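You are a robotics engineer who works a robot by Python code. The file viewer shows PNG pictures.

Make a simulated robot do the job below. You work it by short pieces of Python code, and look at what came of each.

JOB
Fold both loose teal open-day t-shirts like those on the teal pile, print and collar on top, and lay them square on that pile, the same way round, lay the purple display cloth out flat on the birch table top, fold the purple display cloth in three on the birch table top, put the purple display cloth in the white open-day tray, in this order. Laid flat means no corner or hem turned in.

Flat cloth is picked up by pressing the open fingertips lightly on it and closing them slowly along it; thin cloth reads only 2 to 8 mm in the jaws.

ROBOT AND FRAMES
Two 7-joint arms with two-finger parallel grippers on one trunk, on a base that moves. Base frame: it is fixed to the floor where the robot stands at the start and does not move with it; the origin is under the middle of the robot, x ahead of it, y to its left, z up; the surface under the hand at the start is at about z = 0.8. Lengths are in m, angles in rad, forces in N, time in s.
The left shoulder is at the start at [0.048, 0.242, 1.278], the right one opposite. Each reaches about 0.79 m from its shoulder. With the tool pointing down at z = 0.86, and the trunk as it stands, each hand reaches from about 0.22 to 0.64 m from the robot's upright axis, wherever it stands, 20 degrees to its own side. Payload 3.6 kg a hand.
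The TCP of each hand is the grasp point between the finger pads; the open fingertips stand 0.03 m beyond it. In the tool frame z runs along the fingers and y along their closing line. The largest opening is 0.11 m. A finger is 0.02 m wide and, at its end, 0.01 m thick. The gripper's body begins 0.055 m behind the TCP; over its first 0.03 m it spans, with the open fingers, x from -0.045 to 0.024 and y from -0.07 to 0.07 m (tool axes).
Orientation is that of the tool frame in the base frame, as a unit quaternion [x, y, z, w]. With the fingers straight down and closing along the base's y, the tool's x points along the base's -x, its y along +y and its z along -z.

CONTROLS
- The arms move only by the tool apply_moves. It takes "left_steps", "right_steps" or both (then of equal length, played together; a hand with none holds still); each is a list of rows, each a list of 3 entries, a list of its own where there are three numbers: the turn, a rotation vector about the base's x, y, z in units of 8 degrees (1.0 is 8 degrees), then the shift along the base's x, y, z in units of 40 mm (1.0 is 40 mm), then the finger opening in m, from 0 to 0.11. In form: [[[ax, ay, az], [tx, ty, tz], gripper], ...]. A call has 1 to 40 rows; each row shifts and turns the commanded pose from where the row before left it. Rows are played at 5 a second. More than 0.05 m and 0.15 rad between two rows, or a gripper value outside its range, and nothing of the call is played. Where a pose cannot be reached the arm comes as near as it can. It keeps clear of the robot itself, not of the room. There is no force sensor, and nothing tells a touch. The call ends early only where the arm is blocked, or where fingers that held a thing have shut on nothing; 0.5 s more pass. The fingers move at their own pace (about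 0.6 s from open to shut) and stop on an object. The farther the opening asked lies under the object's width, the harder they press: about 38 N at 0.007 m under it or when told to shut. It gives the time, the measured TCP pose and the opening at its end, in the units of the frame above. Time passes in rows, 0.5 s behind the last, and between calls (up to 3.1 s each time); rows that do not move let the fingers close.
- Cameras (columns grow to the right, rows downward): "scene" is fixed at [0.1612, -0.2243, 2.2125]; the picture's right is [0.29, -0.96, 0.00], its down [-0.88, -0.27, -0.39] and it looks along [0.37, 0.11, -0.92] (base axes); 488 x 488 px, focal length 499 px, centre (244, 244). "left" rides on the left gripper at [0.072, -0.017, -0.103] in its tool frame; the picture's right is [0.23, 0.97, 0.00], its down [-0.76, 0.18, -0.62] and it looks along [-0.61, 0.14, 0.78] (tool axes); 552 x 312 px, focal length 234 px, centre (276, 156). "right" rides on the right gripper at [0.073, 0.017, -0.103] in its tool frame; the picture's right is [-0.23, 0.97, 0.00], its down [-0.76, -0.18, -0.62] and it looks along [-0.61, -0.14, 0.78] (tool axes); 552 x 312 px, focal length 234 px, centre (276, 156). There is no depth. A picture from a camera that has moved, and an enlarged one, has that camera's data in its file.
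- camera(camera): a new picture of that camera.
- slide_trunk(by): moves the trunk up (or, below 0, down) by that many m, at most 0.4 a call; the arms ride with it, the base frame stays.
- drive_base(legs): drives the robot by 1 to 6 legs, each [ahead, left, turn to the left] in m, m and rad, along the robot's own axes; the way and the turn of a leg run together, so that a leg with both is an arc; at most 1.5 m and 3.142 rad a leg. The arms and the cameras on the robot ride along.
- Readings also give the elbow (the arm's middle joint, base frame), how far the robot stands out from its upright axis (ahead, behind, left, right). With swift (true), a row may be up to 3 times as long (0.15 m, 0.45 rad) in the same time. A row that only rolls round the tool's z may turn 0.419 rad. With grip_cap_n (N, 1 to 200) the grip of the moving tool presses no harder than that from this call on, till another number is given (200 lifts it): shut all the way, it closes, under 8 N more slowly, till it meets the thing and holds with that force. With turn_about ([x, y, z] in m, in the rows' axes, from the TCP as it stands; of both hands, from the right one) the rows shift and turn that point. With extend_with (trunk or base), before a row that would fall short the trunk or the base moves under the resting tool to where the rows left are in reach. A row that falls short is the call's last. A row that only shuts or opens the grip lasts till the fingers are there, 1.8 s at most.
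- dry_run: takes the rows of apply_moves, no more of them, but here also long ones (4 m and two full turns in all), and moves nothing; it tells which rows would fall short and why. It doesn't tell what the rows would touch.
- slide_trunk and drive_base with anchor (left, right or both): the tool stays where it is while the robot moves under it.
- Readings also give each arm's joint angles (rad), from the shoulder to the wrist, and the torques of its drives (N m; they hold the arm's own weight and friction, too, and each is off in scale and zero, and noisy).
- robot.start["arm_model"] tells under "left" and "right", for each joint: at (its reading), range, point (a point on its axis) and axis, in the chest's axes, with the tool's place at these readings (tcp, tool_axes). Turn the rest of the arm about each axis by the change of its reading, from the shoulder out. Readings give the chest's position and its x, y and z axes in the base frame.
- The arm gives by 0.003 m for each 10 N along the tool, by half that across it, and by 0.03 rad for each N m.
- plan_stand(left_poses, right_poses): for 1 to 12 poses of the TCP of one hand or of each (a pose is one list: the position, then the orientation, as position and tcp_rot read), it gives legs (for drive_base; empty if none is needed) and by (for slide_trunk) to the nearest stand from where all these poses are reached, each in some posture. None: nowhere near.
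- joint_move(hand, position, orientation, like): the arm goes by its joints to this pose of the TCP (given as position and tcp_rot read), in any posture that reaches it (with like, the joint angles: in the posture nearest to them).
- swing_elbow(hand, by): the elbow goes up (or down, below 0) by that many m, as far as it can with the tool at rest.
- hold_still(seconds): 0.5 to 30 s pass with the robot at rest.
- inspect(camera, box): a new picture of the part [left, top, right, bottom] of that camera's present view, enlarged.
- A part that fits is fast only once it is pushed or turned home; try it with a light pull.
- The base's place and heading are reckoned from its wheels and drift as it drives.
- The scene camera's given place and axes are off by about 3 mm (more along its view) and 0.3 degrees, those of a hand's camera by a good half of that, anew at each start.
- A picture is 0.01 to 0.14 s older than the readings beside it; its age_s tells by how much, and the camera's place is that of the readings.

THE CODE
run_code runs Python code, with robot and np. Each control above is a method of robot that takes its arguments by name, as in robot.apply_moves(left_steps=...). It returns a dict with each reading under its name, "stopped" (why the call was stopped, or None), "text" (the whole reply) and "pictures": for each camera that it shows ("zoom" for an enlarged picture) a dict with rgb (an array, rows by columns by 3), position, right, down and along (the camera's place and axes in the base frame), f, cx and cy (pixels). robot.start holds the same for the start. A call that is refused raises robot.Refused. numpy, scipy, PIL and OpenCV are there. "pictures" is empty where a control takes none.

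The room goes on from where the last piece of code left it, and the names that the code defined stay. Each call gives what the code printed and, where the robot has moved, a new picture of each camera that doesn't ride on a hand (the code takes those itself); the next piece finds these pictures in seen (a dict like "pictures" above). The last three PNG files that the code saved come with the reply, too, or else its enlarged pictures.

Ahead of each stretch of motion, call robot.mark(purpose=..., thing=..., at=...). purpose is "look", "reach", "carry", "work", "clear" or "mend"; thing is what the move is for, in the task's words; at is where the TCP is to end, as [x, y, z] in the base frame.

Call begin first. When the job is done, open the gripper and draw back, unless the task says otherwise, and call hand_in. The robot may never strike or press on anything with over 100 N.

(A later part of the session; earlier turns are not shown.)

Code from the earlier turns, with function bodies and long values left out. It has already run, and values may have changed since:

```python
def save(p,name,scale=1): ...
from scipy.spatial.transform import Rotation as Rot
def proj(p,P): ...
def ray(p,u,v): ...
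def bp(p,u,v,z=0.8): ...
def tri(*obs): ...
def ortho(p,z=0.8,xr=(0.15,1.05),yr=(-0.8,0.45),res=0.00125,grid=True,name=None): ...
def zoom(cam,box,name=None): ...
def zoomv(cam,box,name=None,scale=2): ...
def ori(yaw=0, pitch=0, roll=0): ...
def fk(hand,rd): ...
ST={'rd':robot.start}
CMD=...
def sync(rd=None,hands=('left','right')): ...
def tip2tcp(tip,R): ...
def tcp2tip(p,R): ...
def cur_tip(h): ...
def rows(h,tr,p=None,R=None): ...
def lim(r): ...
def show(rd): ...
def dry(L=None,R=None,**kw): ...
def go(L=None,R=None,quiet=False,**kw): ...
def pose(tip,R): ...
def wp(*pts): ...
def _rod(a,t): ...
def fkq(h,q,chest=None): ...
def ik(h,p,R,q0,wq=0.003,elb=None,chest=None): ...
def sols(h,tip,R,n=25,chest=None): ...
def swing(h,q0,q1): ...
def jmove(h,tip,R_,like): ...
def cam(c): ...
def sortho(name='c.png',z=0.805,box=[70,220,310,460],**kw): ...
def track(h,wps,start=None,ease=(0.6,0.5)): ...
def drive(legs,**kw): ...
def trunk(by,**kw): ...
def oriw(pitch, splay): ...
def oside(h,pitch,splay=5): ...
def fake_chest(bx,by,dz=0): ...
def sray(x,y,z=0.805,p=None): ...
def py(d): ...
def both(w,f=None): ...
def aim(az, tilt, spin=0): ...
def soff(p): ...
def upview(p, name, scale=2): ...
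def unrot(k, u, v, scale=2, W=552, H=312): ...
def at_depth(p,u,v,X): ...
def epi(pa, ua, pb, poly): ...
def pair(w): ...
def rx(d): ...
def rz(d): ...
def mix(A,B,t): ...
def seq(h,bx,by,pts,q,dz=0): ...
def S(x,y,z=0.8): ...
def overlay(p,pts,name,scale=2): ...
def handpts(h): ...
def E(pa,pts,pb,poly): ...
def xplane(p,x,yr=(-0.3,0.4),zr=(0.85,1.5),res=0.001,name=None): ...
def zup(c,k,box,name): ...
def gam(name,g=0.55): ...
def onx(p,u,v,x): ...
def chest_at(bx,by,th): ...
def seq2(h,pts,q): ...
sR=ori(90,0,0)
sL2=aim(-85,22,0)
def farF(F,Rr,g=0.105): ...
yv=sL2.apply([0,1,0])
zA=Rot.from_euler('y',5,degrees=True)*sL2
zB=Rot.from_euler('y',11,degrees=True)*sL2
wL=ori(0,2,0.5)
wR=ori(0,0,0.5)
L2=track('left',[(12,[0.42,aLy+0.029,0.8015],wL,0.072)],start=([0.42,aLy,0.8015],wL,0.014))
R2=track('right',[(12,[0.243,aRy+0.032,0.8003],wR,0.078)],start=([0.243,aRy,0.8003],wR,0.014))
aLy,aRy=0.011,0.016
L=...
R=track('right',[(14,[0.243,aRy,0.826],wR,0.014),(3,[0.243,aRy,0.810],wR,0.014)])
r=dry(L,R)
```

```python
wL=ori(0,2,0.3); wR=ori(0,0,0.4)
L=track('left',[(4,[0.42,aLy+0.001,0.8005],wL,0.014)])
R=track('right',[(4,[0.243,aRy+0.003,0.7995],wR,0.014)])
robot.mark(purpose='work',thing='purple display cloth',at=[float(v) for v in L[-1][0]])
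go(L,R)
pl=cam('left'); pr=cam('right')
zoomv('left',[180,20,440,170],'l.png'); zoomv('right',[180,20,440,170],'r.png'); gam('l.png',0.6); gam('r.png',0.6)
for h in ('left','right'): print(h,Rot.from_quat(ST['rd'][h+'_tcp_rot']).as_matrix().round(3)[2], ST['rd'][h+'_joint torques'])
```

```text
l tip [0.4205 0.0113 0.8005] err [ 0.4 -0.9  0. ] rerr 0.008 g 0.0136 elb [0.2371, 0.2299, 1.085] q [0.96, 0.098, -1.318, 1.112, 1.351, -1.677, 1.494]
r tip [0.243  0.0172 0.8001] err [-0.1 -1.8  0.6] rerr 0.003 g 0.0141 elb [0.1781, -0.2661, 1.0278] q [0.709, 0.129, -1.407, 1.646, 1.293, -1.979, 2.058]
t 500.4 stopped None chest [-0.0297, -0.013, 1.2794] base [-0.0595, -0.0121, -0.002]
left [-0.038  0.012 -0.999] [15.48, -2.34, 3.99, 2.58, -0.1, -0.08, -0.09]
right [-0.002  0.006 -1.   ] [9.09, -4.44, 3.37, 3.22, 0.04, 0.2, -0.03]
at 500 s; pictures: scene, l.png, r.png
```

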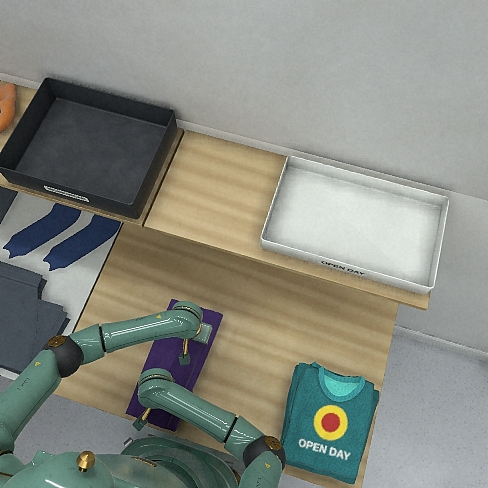

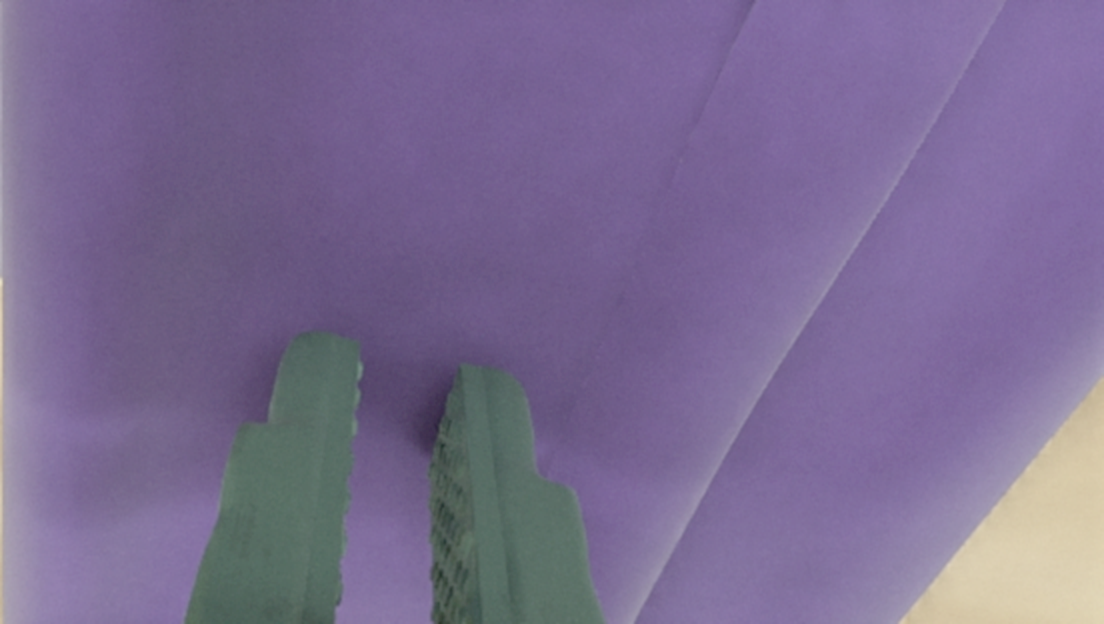

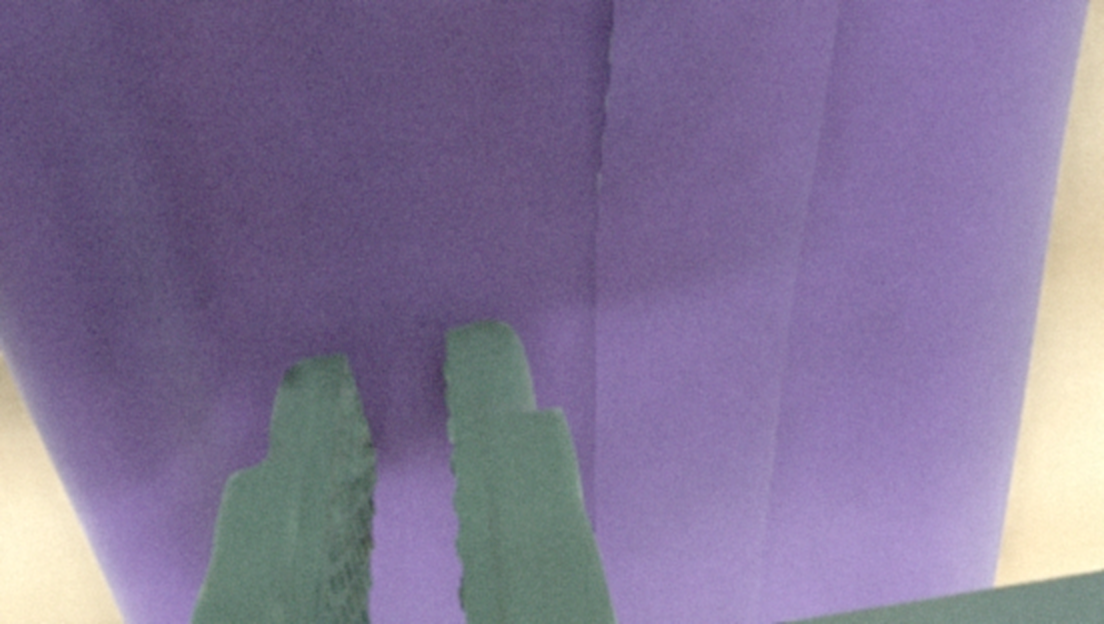

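```python
wL=ori(0,1.5,-0.3); wR=ori(0,0,0.1)
yl0,yr0=aLy+0.001,aRy+0.003
zl,zr=0.7984,0.7982
L=track('left',[(2,[0.42,yl0,zl],wL,0.014)])+track('left',[(8,[0.42,yl0+0.018,zl],wL,0.050)],start=([0.42,yl0,zl],wL,0.014))
R=track('right',[(2,[0.243,yr0,zr],wR,0.014)])+track('right',[(8,[0.243,yr0+0.020,zr],wR,0.054)],start=([0.243,yr0,zr],wR,0.014))
go(L,R)
sortho('o.png',0.805,[30,200,330,488],xr=(0.08,0.62),yr=(-0.22,0.28),res=0.0005); gam('o.png',0.6)
zoomv('left',[160,0,500,200],'l.png'); zoomv('right',[140,0,480,200],'r.png'); gam('l.png',0.6); gam('r.png',0.6)
for h in ('left','right'): print(h,Rot.from_quat(ST['rd'][h+'_tcp_rot']).as_matrix().round(3)[2], ST['rd'][h+'_joint torques'])
```

```text
l tip [0.4207 0.0281 0.8   ] err [ 0.7 -1.9  1.6] rerr 0.002 g 0.0496 elb [0.2349, 0.2472, 1.083] q [0.951, 0.152, -1.299, 1.152, 1.372, -1.672, 1.468]
r tip [0.2431 0.0369 0.7999] err [-0.1 -1.9  1.7] rerr 0.008 g 0.0543 elb [0.179, -0.2451, 1.0289] q [0.714, 0.059, -1.415, 1.578, 1.288, -1.986, 2.061]
t 502.9 stopped None chest [-0.0302, -0.0129, 1.2793] base [-0.0595, -0.0121, -0.002]
left [-0.026 -0.006 -1.   ] [13.98, -0.55, 3.28, 1.83, -0.28, -0.2, -0.11]
right [-0.006 -0.002 -1.   ] [8.8, -5.2, 3.16, 2.79, 0.13, 0.5, -0.03]
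at 503 s; pictures: scene, o.png, l.png, r.png
```

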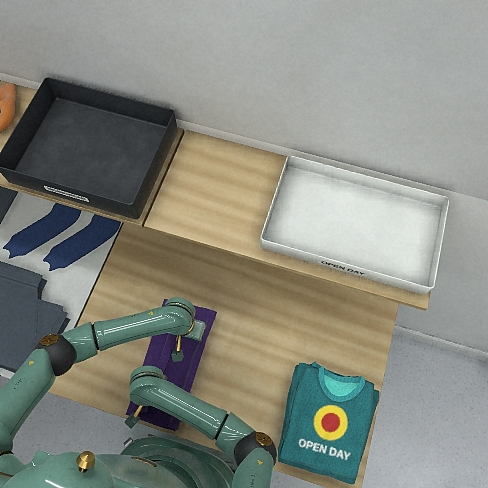

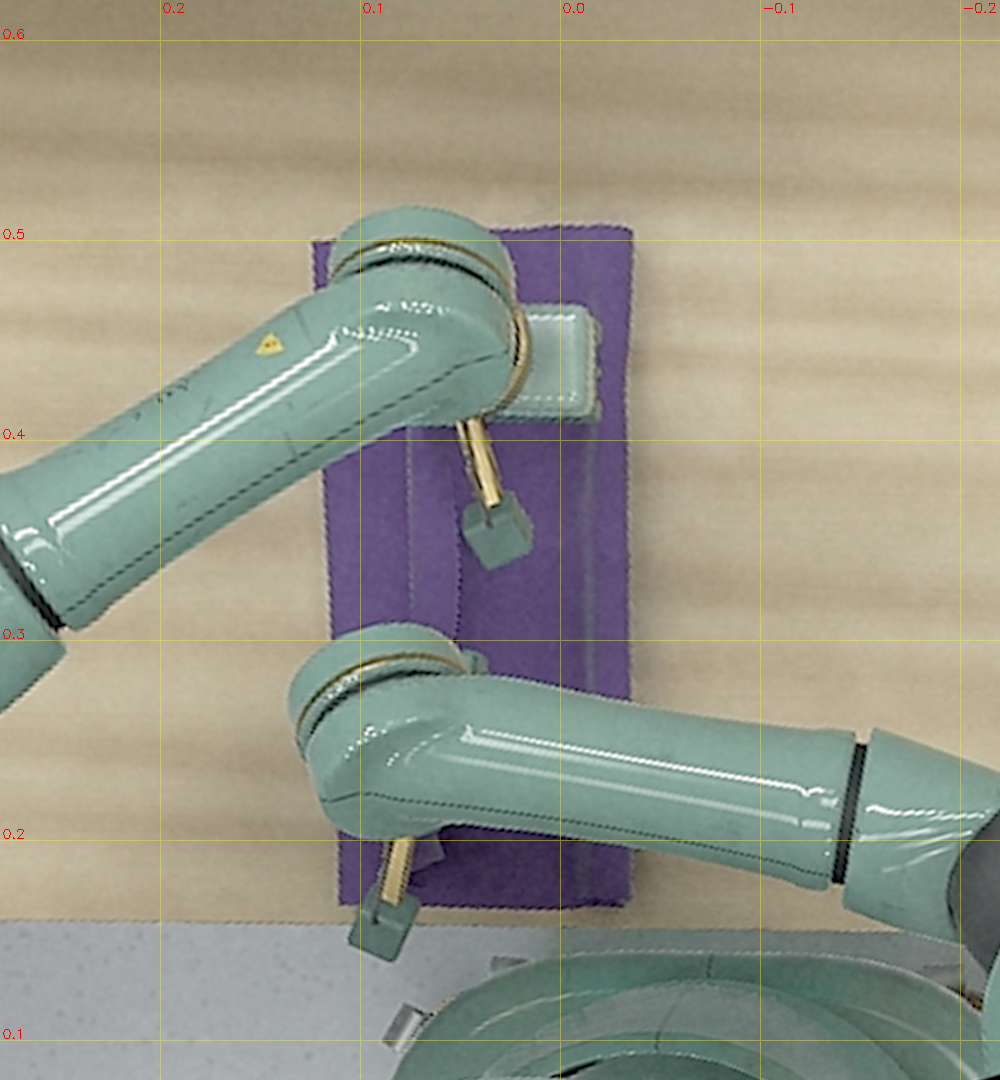

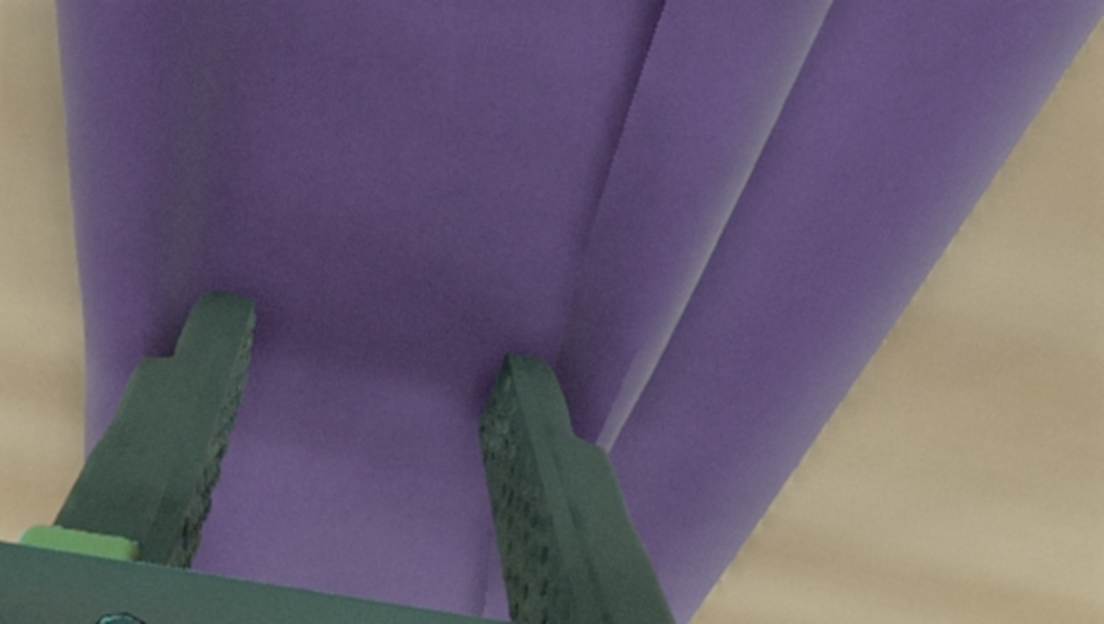

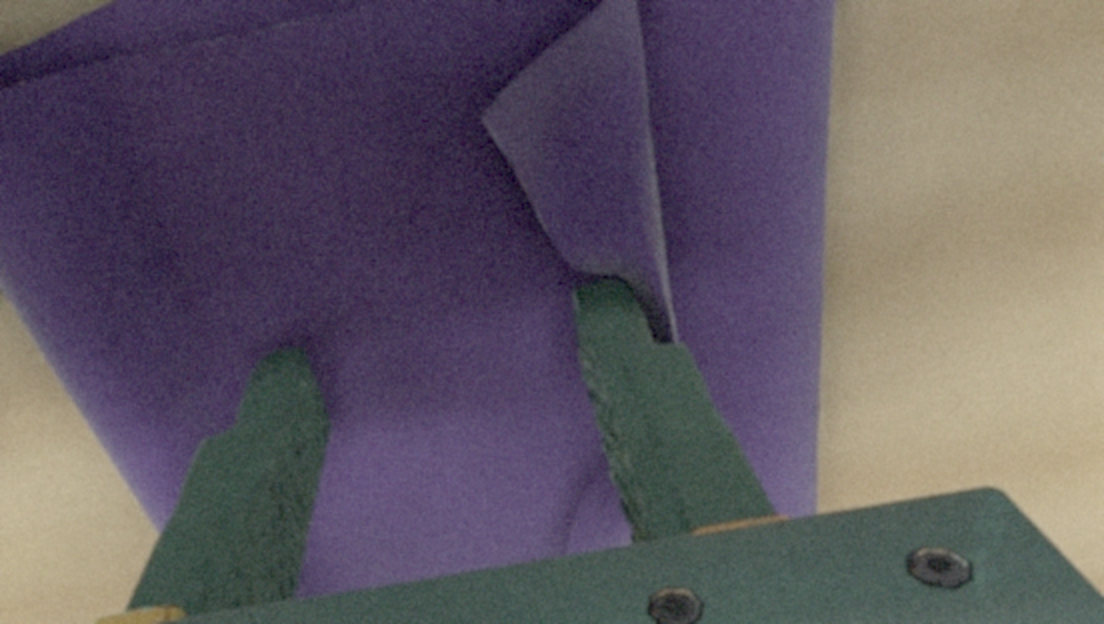

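```python
wL=ori(0,1.5,0.2); wR=ori(0,0,0.15)
L=track('left',[(1,None,wL,None),(9,[0.42,yl0+0.018+0.019,zl],wL,0.090)],ease=(1,1))
L=track('left',[(1,None,wL,None)]); L+=track('left',[(9,[0.42,yl0+0.018+0.019,zl],wL,0.090)],start=(cur_tip('left'),wL,0.050))
R=track('right',[(1,None,wR,None)]); R+=track('right',[(9,[0.243,yr0+0.020+0.014,zr],wR,0.082)],start=(cur_tip('right'),wR,0.054))
go(L,R)
sortho('o.png',0.805,[30,200,330,488],xr=(0.08,0.62),yr=(-0.22,0.28),res=0.0005); gam('o.png',0.6)
zoomv('left',[160,0,500,200],'l.png'); zoomv('right',[140,0,480,200],'r.png'); gam('l.png',0.6); gam('r.png',0.6)
for h in ('left','right'): print(h,Rot.from_quat(ST['rd'][h+'_tcp_rot']).as_matrix().round(3)[2], ST['rd'][h+'_joint torques'])
```

```text
l tip [0.4204 0.0475 0.8   ] err [ 0.3 -1.5  1.6] rerr 0.006 g 0.0895 elb [0.2328, 0.264, 1.0819] q [0.942, 0.206, -1.295, 1.204, 1.374, -1.679, 1.466]
r tip [0.2431 0.0513 0.8002] err [-0.1 -1.5  2. ] rerr 0.009 g 0.082 elb [0.179, -0.2311, 1.0301] q [0.717, 0.014, -1.417, 1.532, 1.278, -1.981, 2.065]
t 505.2 stopped None chest [-0.03, -0.0128, 1.2793] base [-0.0595, -0.0121, -0.002]
left [-0.03   0.002 -1.   ] [13.36, 0.02, 3.47, 2.61, -0.19, -0.25, -0.06]
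right [-0.008 -0.002 -1.   ] [8.24, -5.74, 2.92, 3.14, 0.16, 0.61, 0.0]
at 505 s; pictures: scene, o.png, l.png, r.png
```

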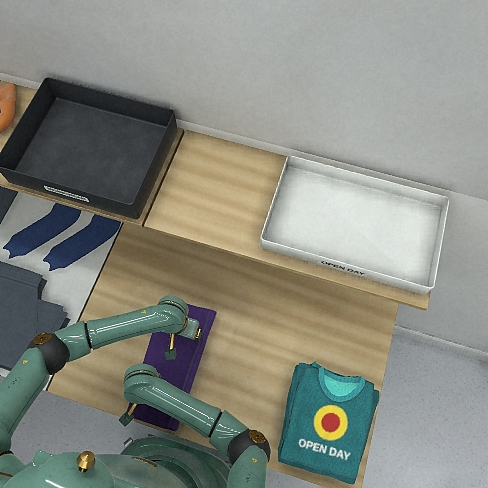

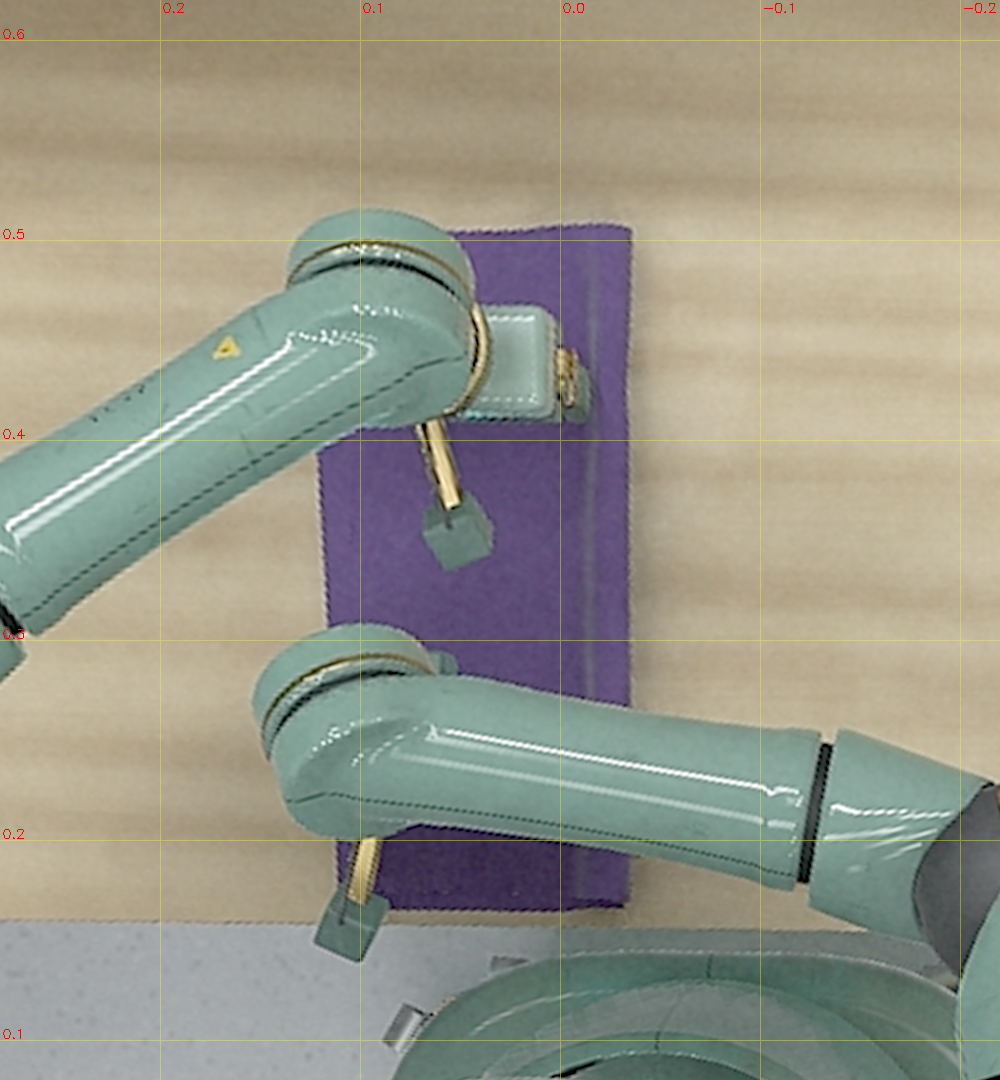

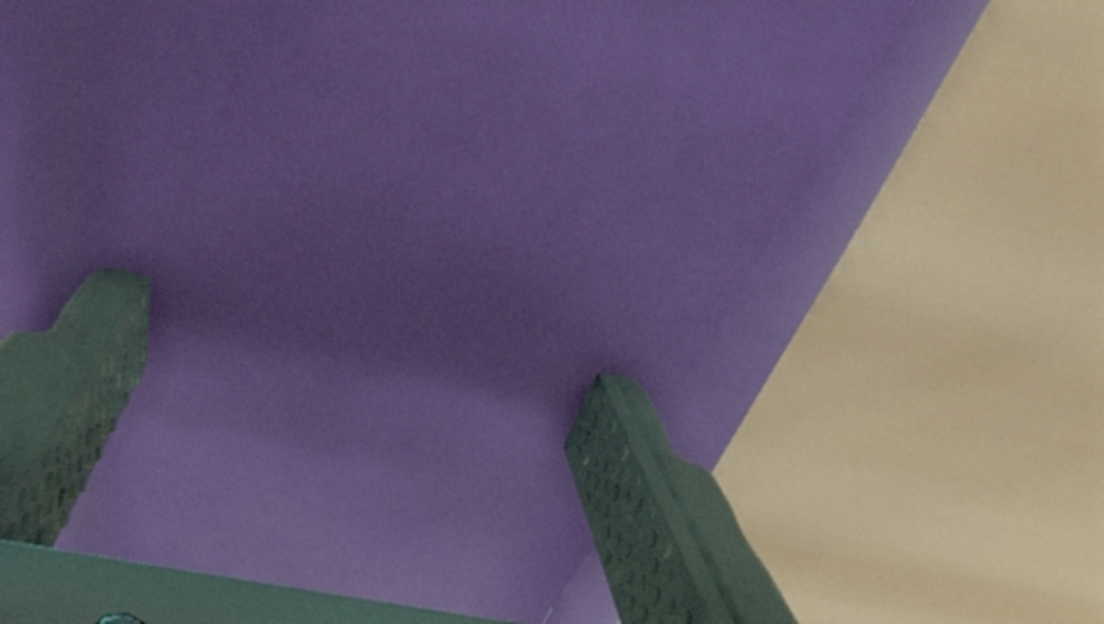

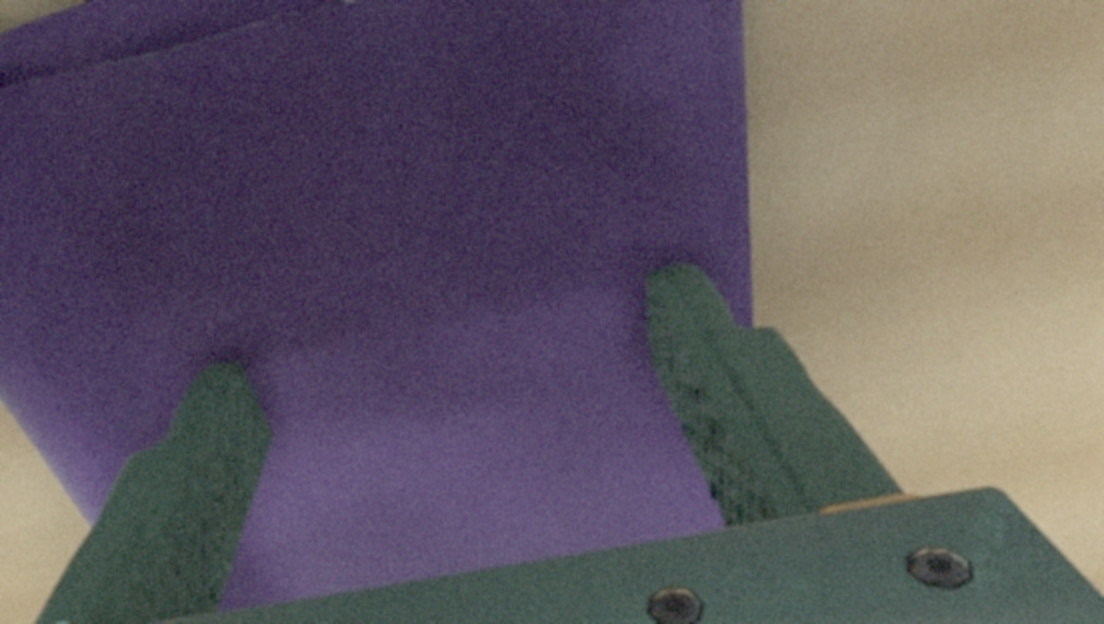

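```python
pl=cam('left'); save(pl,'l.png',2); gam('l.png',0.6)
zoomv('left',[280,130,420,210],'l2.png'); gam('l2.png',0.5)
sortho('o.png',0.805,[140,285,230,360],xr=(0.38,0.55),yr=(-0.06,0.17),res=0.00025); gam('o.png',0.6)
```

```text
at 505 s; pictures: l.png, l2.png, o.png
```

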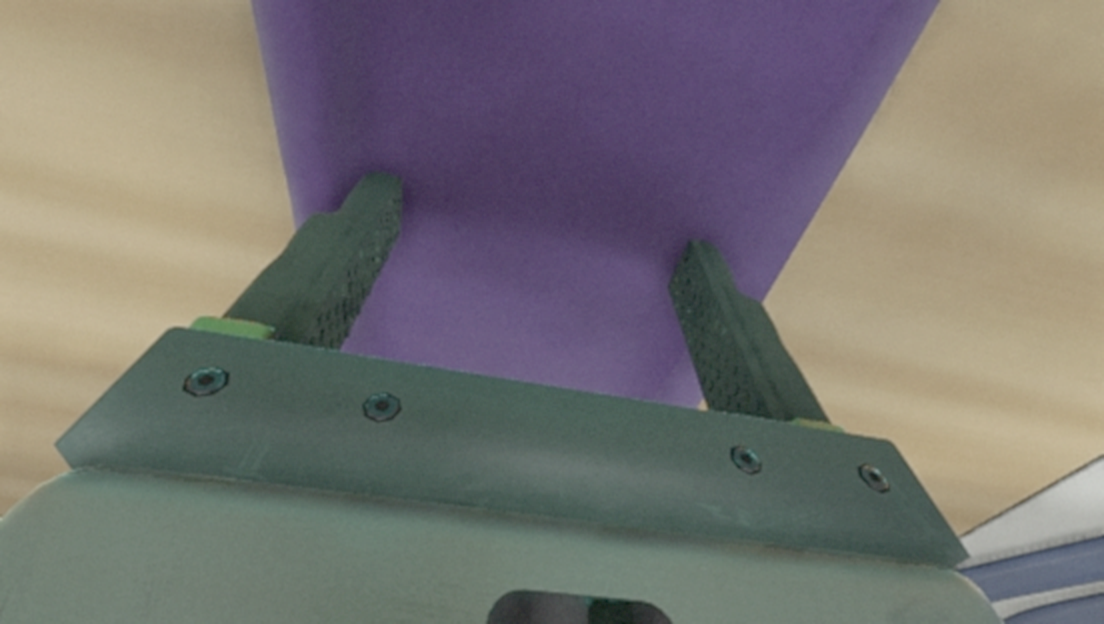

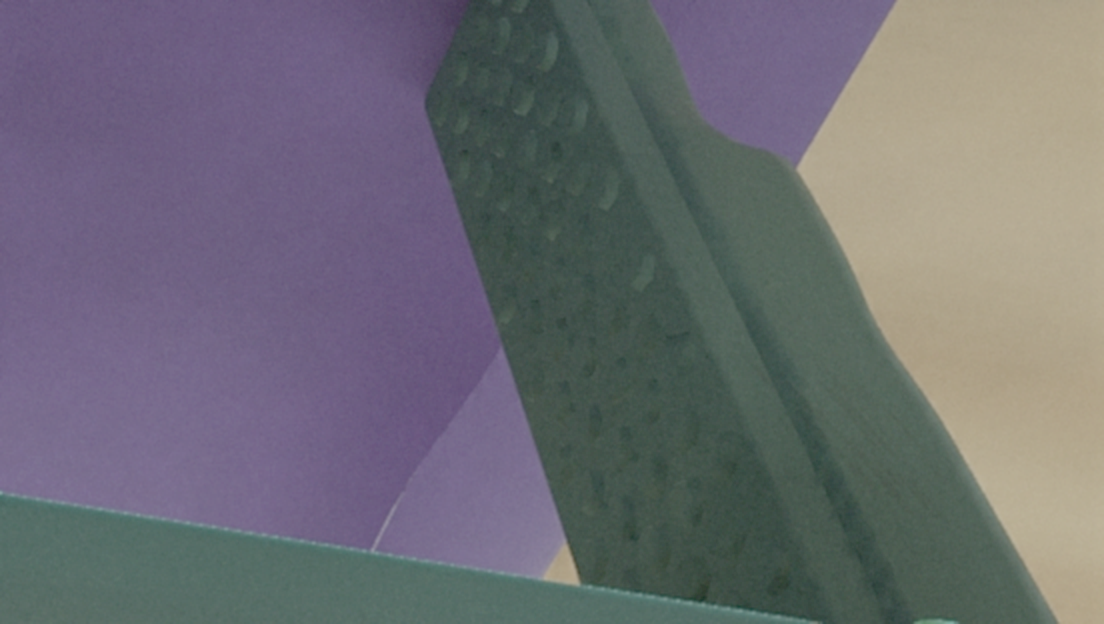

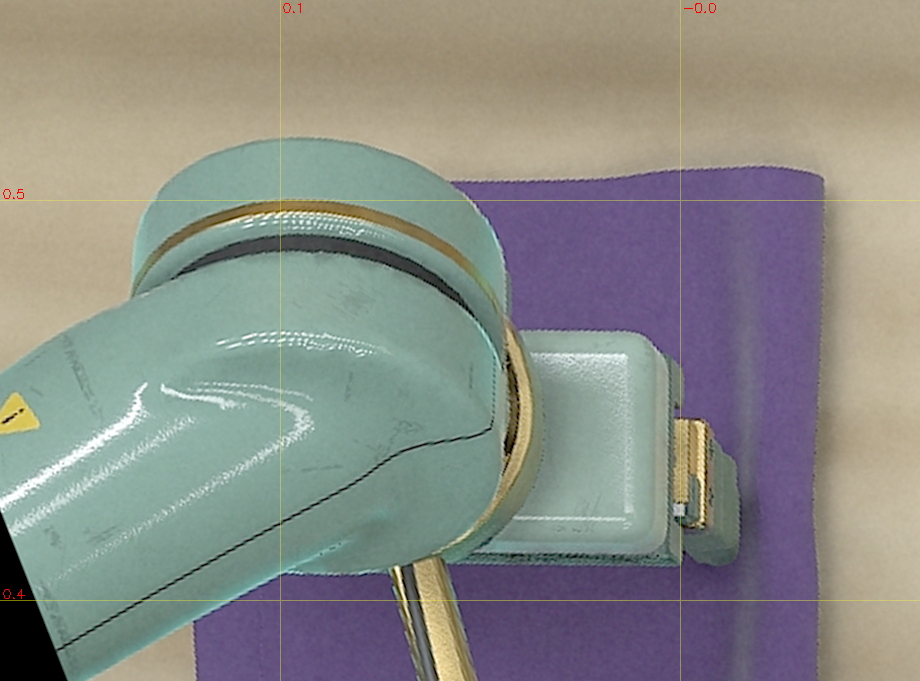

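```python
tL=ori(-90,0,0)
L=track('left',[(2,[0.42,0.049,0.818],wL,0.09),(13,[0.345,0.10,0.90],tL,0.105)])
R=track('right',[(2,[0.243,0.052,0.818],wR,0.082),(13,[0.23,-0.17,0.92],ori(85,15,0),0.07)])
r=dry(L,R)
if 'every row' in r['text']:
    robot.mark(purpose='clear',thing='purple display cloth',at=[float(v) for v in L[-1][0]])
    go(L,R)
    rd=robot.hold_still(seconds=1.5); ST['rd']=rd
    sortho('o.png',0.803,[110,270,250,450],xr=(0.12,0.55),yr=(-0.10,0.20),res=0.0004); gam('o.png',0.6)
    pl=cam('left'); pr=cam('right')
    save(pl,'l.png',2); save(pr,'r.png',2); gam('l.png',0.6); gam('r.png',0.6)
```

```text
left_steps 15 [0.012 0.121]
right_steps 15 [0.025 0.116]
every row is in reach
l tip [0.3452 0.0986 0.9001] err [ 0.1 -1.3  0.1] rerr 0.007 g 0.106 elb [0.227, 0.3639, 1.1229] q [1.044, 0.541, -1.34, 1.85, 1.691, -1.962, 0.314]
r tip [ 0.2297 -0.1713  0.9199] err [-0.2 -1.4 -0.1] rerr 0.005 g 0.07 elb [0.158, -0.4608, 1.114] q [0.864, 0.808, -1.454, 2.491, 1.333, -2.101, 0.798]
t 509.0 stopped None chest [-0.0297, -0.0127, 1.2794] base [-0.0595, -0.0121, -0.002]
at 511 s; pictures: scene, o.png, l.png, r.png
```

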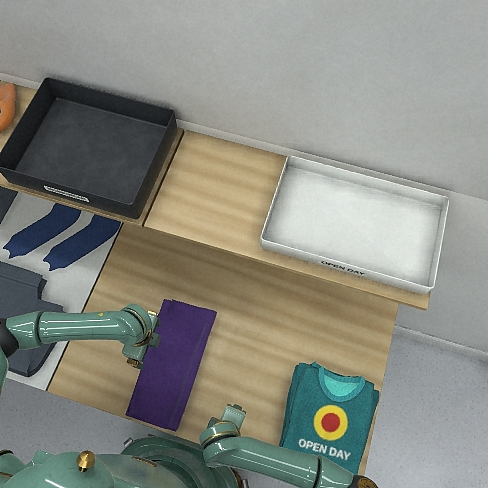

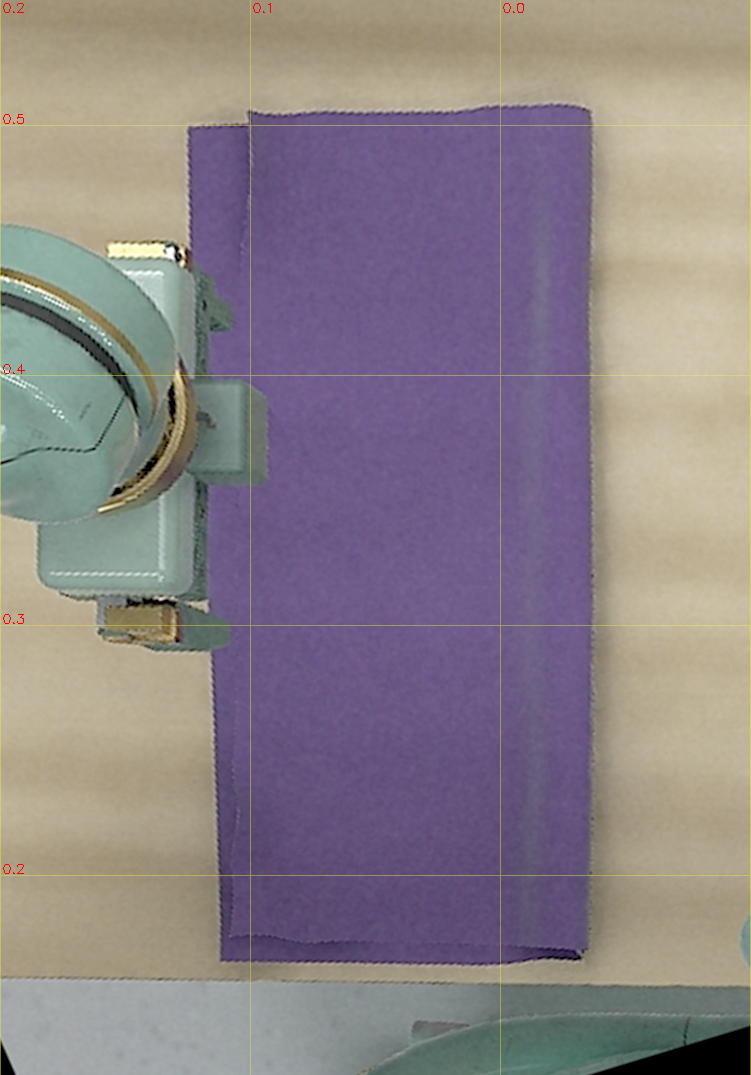

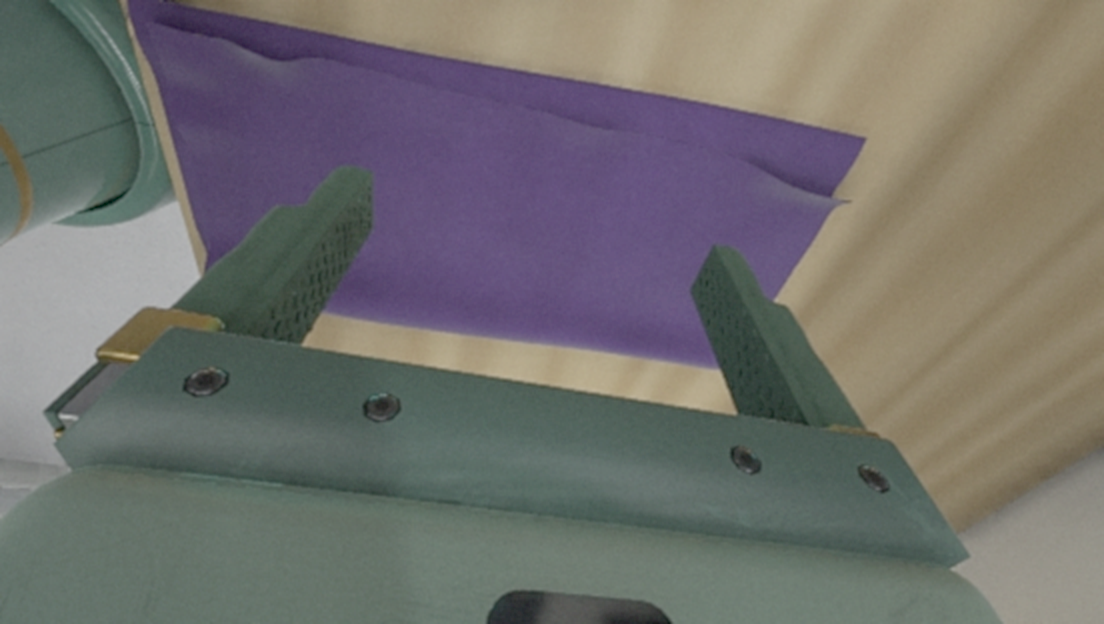

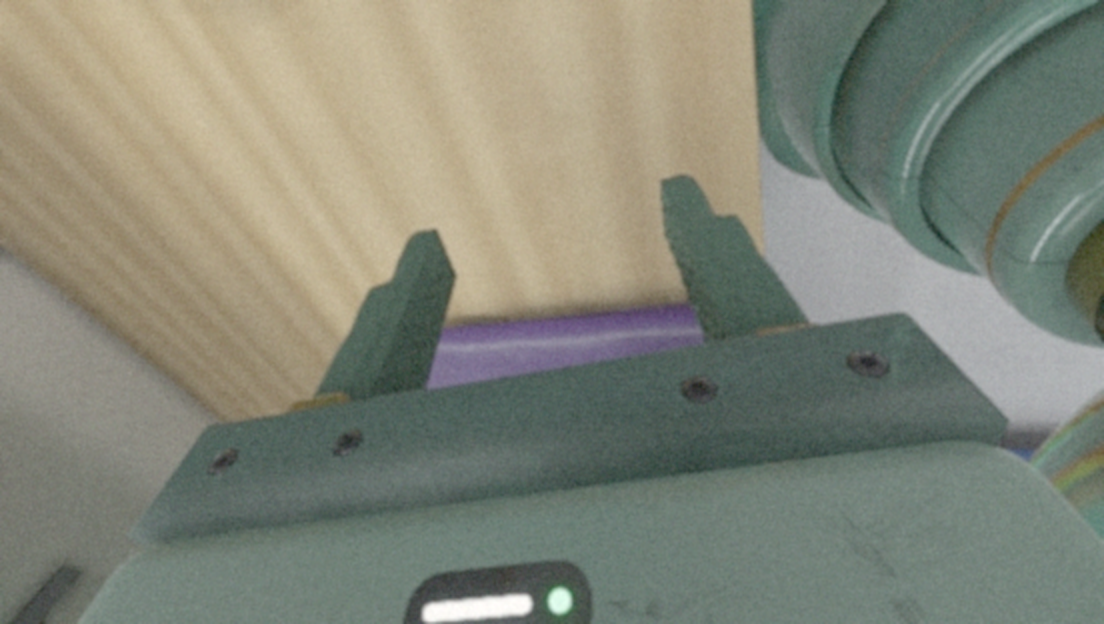

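```python
for nm,(u,v),z in [('far apex1',(865,138),0.803),('flap far',(850,201),0.808),('h2 a',(330,312),0.808),('h2 b',(715,366),0.808),('ap1 near',(165,1),0.803),('near end',(165,95),0.803),('near end2',(207,265),0.803),('edge',(128,5),0.8),('edge2',(200,272),0.8)]:
    print(nm,bp(pl,u/2,v/2,z).round(4))
cx0,cy0=0.335,0.047
zt=0.7975
def twist_path(ths,cxs,cys,n):
    return [(k,[x,y,zt],ori(-90-t,0,0),0.105) for k,t,x,y in zip(n,ths,cxs,cys)]
A=track('left',[(7,[cx0,cy0,0.825],tL,0.105),(5,[cx0,cy0,zt],tL,0.105)])
B=track('left',twist_path([45,75,90,90],[0.325,0.275,0.235,0.203],[0.02,0.0,-0.008,-0.01],[10,7,4,4]),start=([cx0,cy0,zt],tL,0.105))
r=dry(A+B,None)
seq('left',-0.0595,-0.012,[([cx0,cy0,zt],tL),([0.325,0.02,zt],ori(-135,0,0)),([0.203,-0.01,zt],ori(-180,0,0))],np.array(ST['rd']['left_joint angles']))
```

```text
far apex1 [0.4938 0.1325 0.803 ]
flap far [0.5032 0.1032 0.808 ]
h2 a [ 0.2362 -0.0353  0.808 ]
h2 b [ 0.4884 -0.0247  0.808 ]
ap1 near [0.178  0.1154 0.803 ]
near end [0.1681 0.076  0.803 ]
near end2 [ 0.1665 -0.0196  0.803 ]
edge [0.1606 0.1096 0.8   ]
edge2 [ 0.1592 -0.0284  0.8   ]
left_steps 37 [0.016 0.079]
every row is in reach
l [0.335 0.047 0.798] e 0.0000 [ 0.89  0.34 -1.42  1.55  1.39 -1.74  0.17] elb [0.21 0.3  1.07] wr [0.34 0.05 1.02]
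l [0.325 0.02  0.798] e 0.0000 [ 0.92  0.27 -1.49  1.53  1.4  -1.72 -0.55] elb [0.22 0.28 1.08] wr [0.33 0.02 1.02]
l [ 0.203 -0.01   0.798] e 0.0000 [ 0.89  0.24 -1.7   1.83  1.33 -1.8  -0.91] elb [0.21 0.28 1.06] wr [ 0.2  -0.01  1.02]
at 511 s; pictures: scene
```

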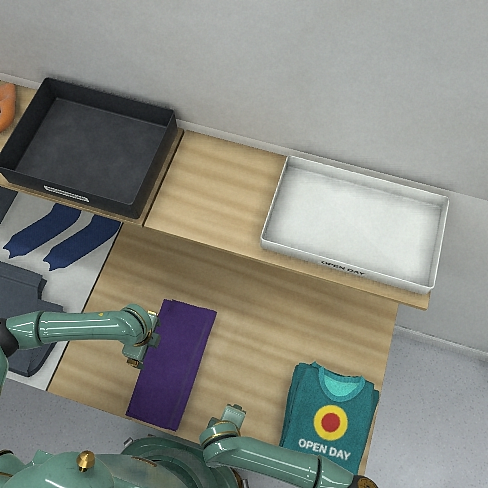

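```python
robot.mark(purpose='reach',thing='purple display cloth',at=[float(v) for v in A[-1][0]])
go(A,None)
print(Rot.from_quat(ST['rd']['left_tcp_rot']).as_matrix().round(3)[2])
give=tcp2tip(np.array(ST['rd']['left_position']),Rot.from_quat(ST['rd']['left_tcp_rot']))[2]-zt
print('give',give)
if 0.0012<give<0.004:
    B1=track('left',twist_path([45],[0.325],[0.02],[10]))
    robot.mark(purpose='carry',thing='purple display cloth',at=[float(v) for v in B1[-1][0]])
    go(B1,None)
    print(Rot.from_quat(ST['rd']['left_tcp_rot']).as_matrix().round(3)[2])
sortho('o.png',0.803,[80,260,290,470],xr=(0.10,0.55),yr=(-0.22,0.26),res=0.0005); gam('o.png',0.6)
pl=cam('left'); save(pl,'l.png',2); gam('l.png',0.6)
```

```text
l tip [0.3356 0.0454 0.8002] err [ 0.6 -1.5  2.7] rerr 0.003 g 0.1051 elb [0.213, 0.304, 1.071] q [0.88, 0.335, -1.398, 1.56, 1.395, -1.756, 0.176]
r tip [ 0.2294 -0.1713  0.9199] err [-0.5 -1.4 -0.1] rerr 0.003 g 0.07 elb [0.158, -0.4608, 1.114] q [0.864, 0.808, -1.454, 2.491, 1.333, -2.101, 0.798]
t 513.6 stopped None chest [-0.0301, -0.0129, 1.2795] base [-0.0595, -0.0121, -0.002]
[-0.003  0.    -1.   ]
give 0.0027001200360108335
l tip [0.3253 0.0186 0.8001] err [ 0.4 -1.3  2.6] rerr 0.008 g 0.1054 elb [0.2221, 0.2841, 1.075] q [0.918, 0.272, -1.47, 1.539, 1.408, -1.738, -0.538]
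r tip [ 0.2295 -0.1713  0.92  ] err [-0.4 -1.4  0. ] rerr 0.003 g 0.07 elb [0.1581, -0.46, 1.114] q [0.864, 0.808, -1.454, 2.491, 1.333, -2.103, 0.799]
t 515.9 stopped None chest [-0.03, -0.0129, 1.2794] base [-0.0595, -0.0121, -0.002]
[-0.004  0.    -1.   ]
at 516 s; pictures: scene, o.png, l.png
```

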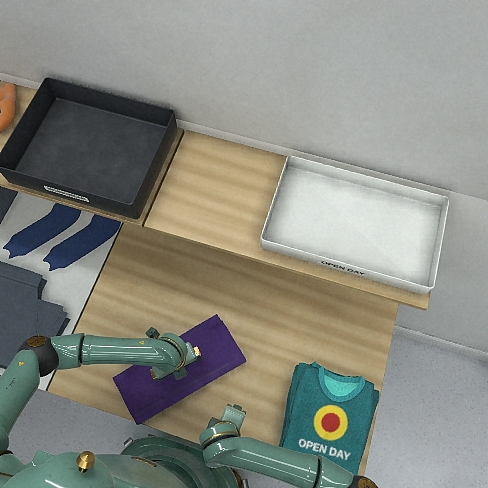

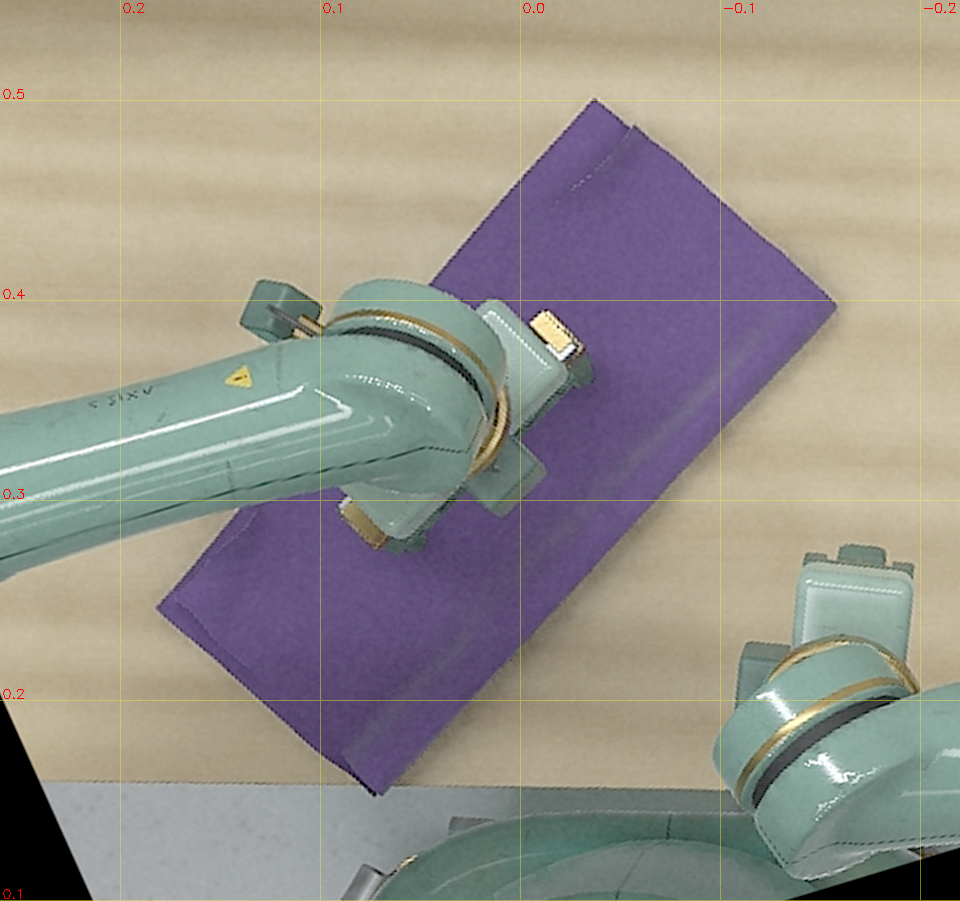

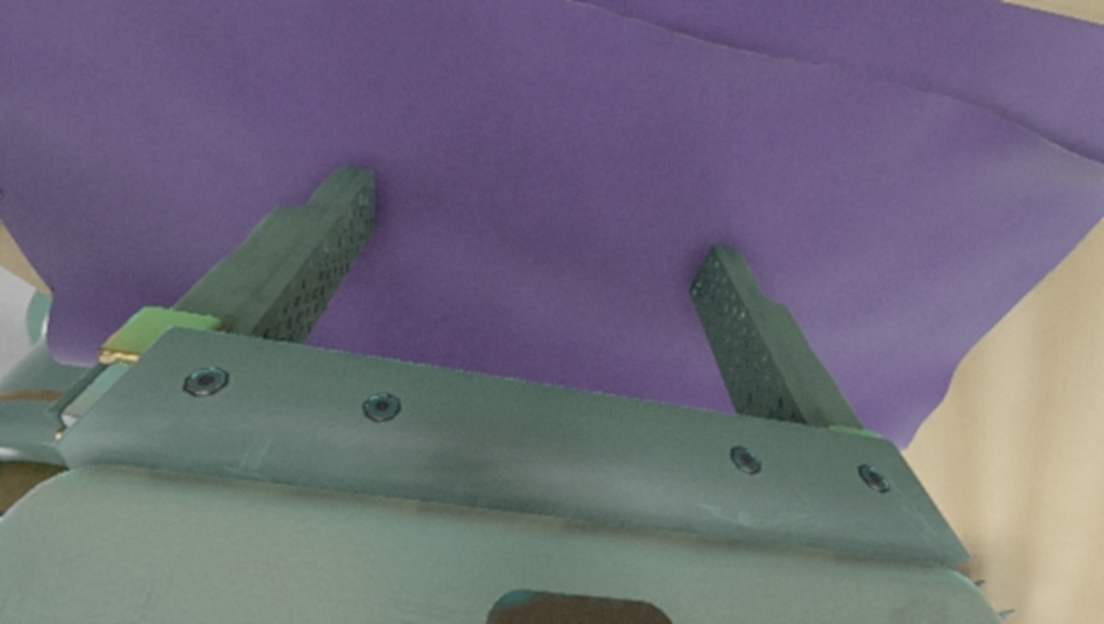

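```python
B2=track('left',twist_path([76,92.5,92.5],[0.285,0.238,0.203],[0.0,-0.008,-0.01],[7,5,4]))
r=dry(B2,None)
if 'every row' in r['text']:
    robot.mark(purpose='carry',thing='purple display cloth',at=[float(v) for v in B2[-1][0]])
    go(B2,None)
sortho('o.png',0.803,[60,280,290,488],xr=(0.06,0.36),yr=(-0.25,0.25),res=0.0005); gam('o.png',0.6)
pl=cam('left'); save(pl,'l.png',2); gam('l.png',0.6)
pr=cam('right'); save(pr,'r.png',2); gam('r.png',0.6)
```

```text
left_steps 16 [0.01  0.077]
every row is in reach
l tip [ 0.2055 -0.0115  0.8012] err [ 2.3 -1.4  3.7] rerr 0.008 g 0.1054 elb [0.207, 0.277, 1.057] q [0.86, 0.248, -1.665, 1.838, 1.328, -1.836, -0.949]
r tip [ 0.2297 -0.1713  0.9199] err [-0.2 -1.4 -0.1] rerr 0.005 g 0.07 elb [0.1579, -0.461, 1.114] q [0.862, 0.808, -1.454, 2.489, 1.332, -2.101, 0.798]
t 519.7 stopped None chest [-0.0297, -0.0129, 1.2798] base [-0.0595, -0.0121, -0.002]
at 520 s; pictures: scene, o.png, l.png, r.png
```

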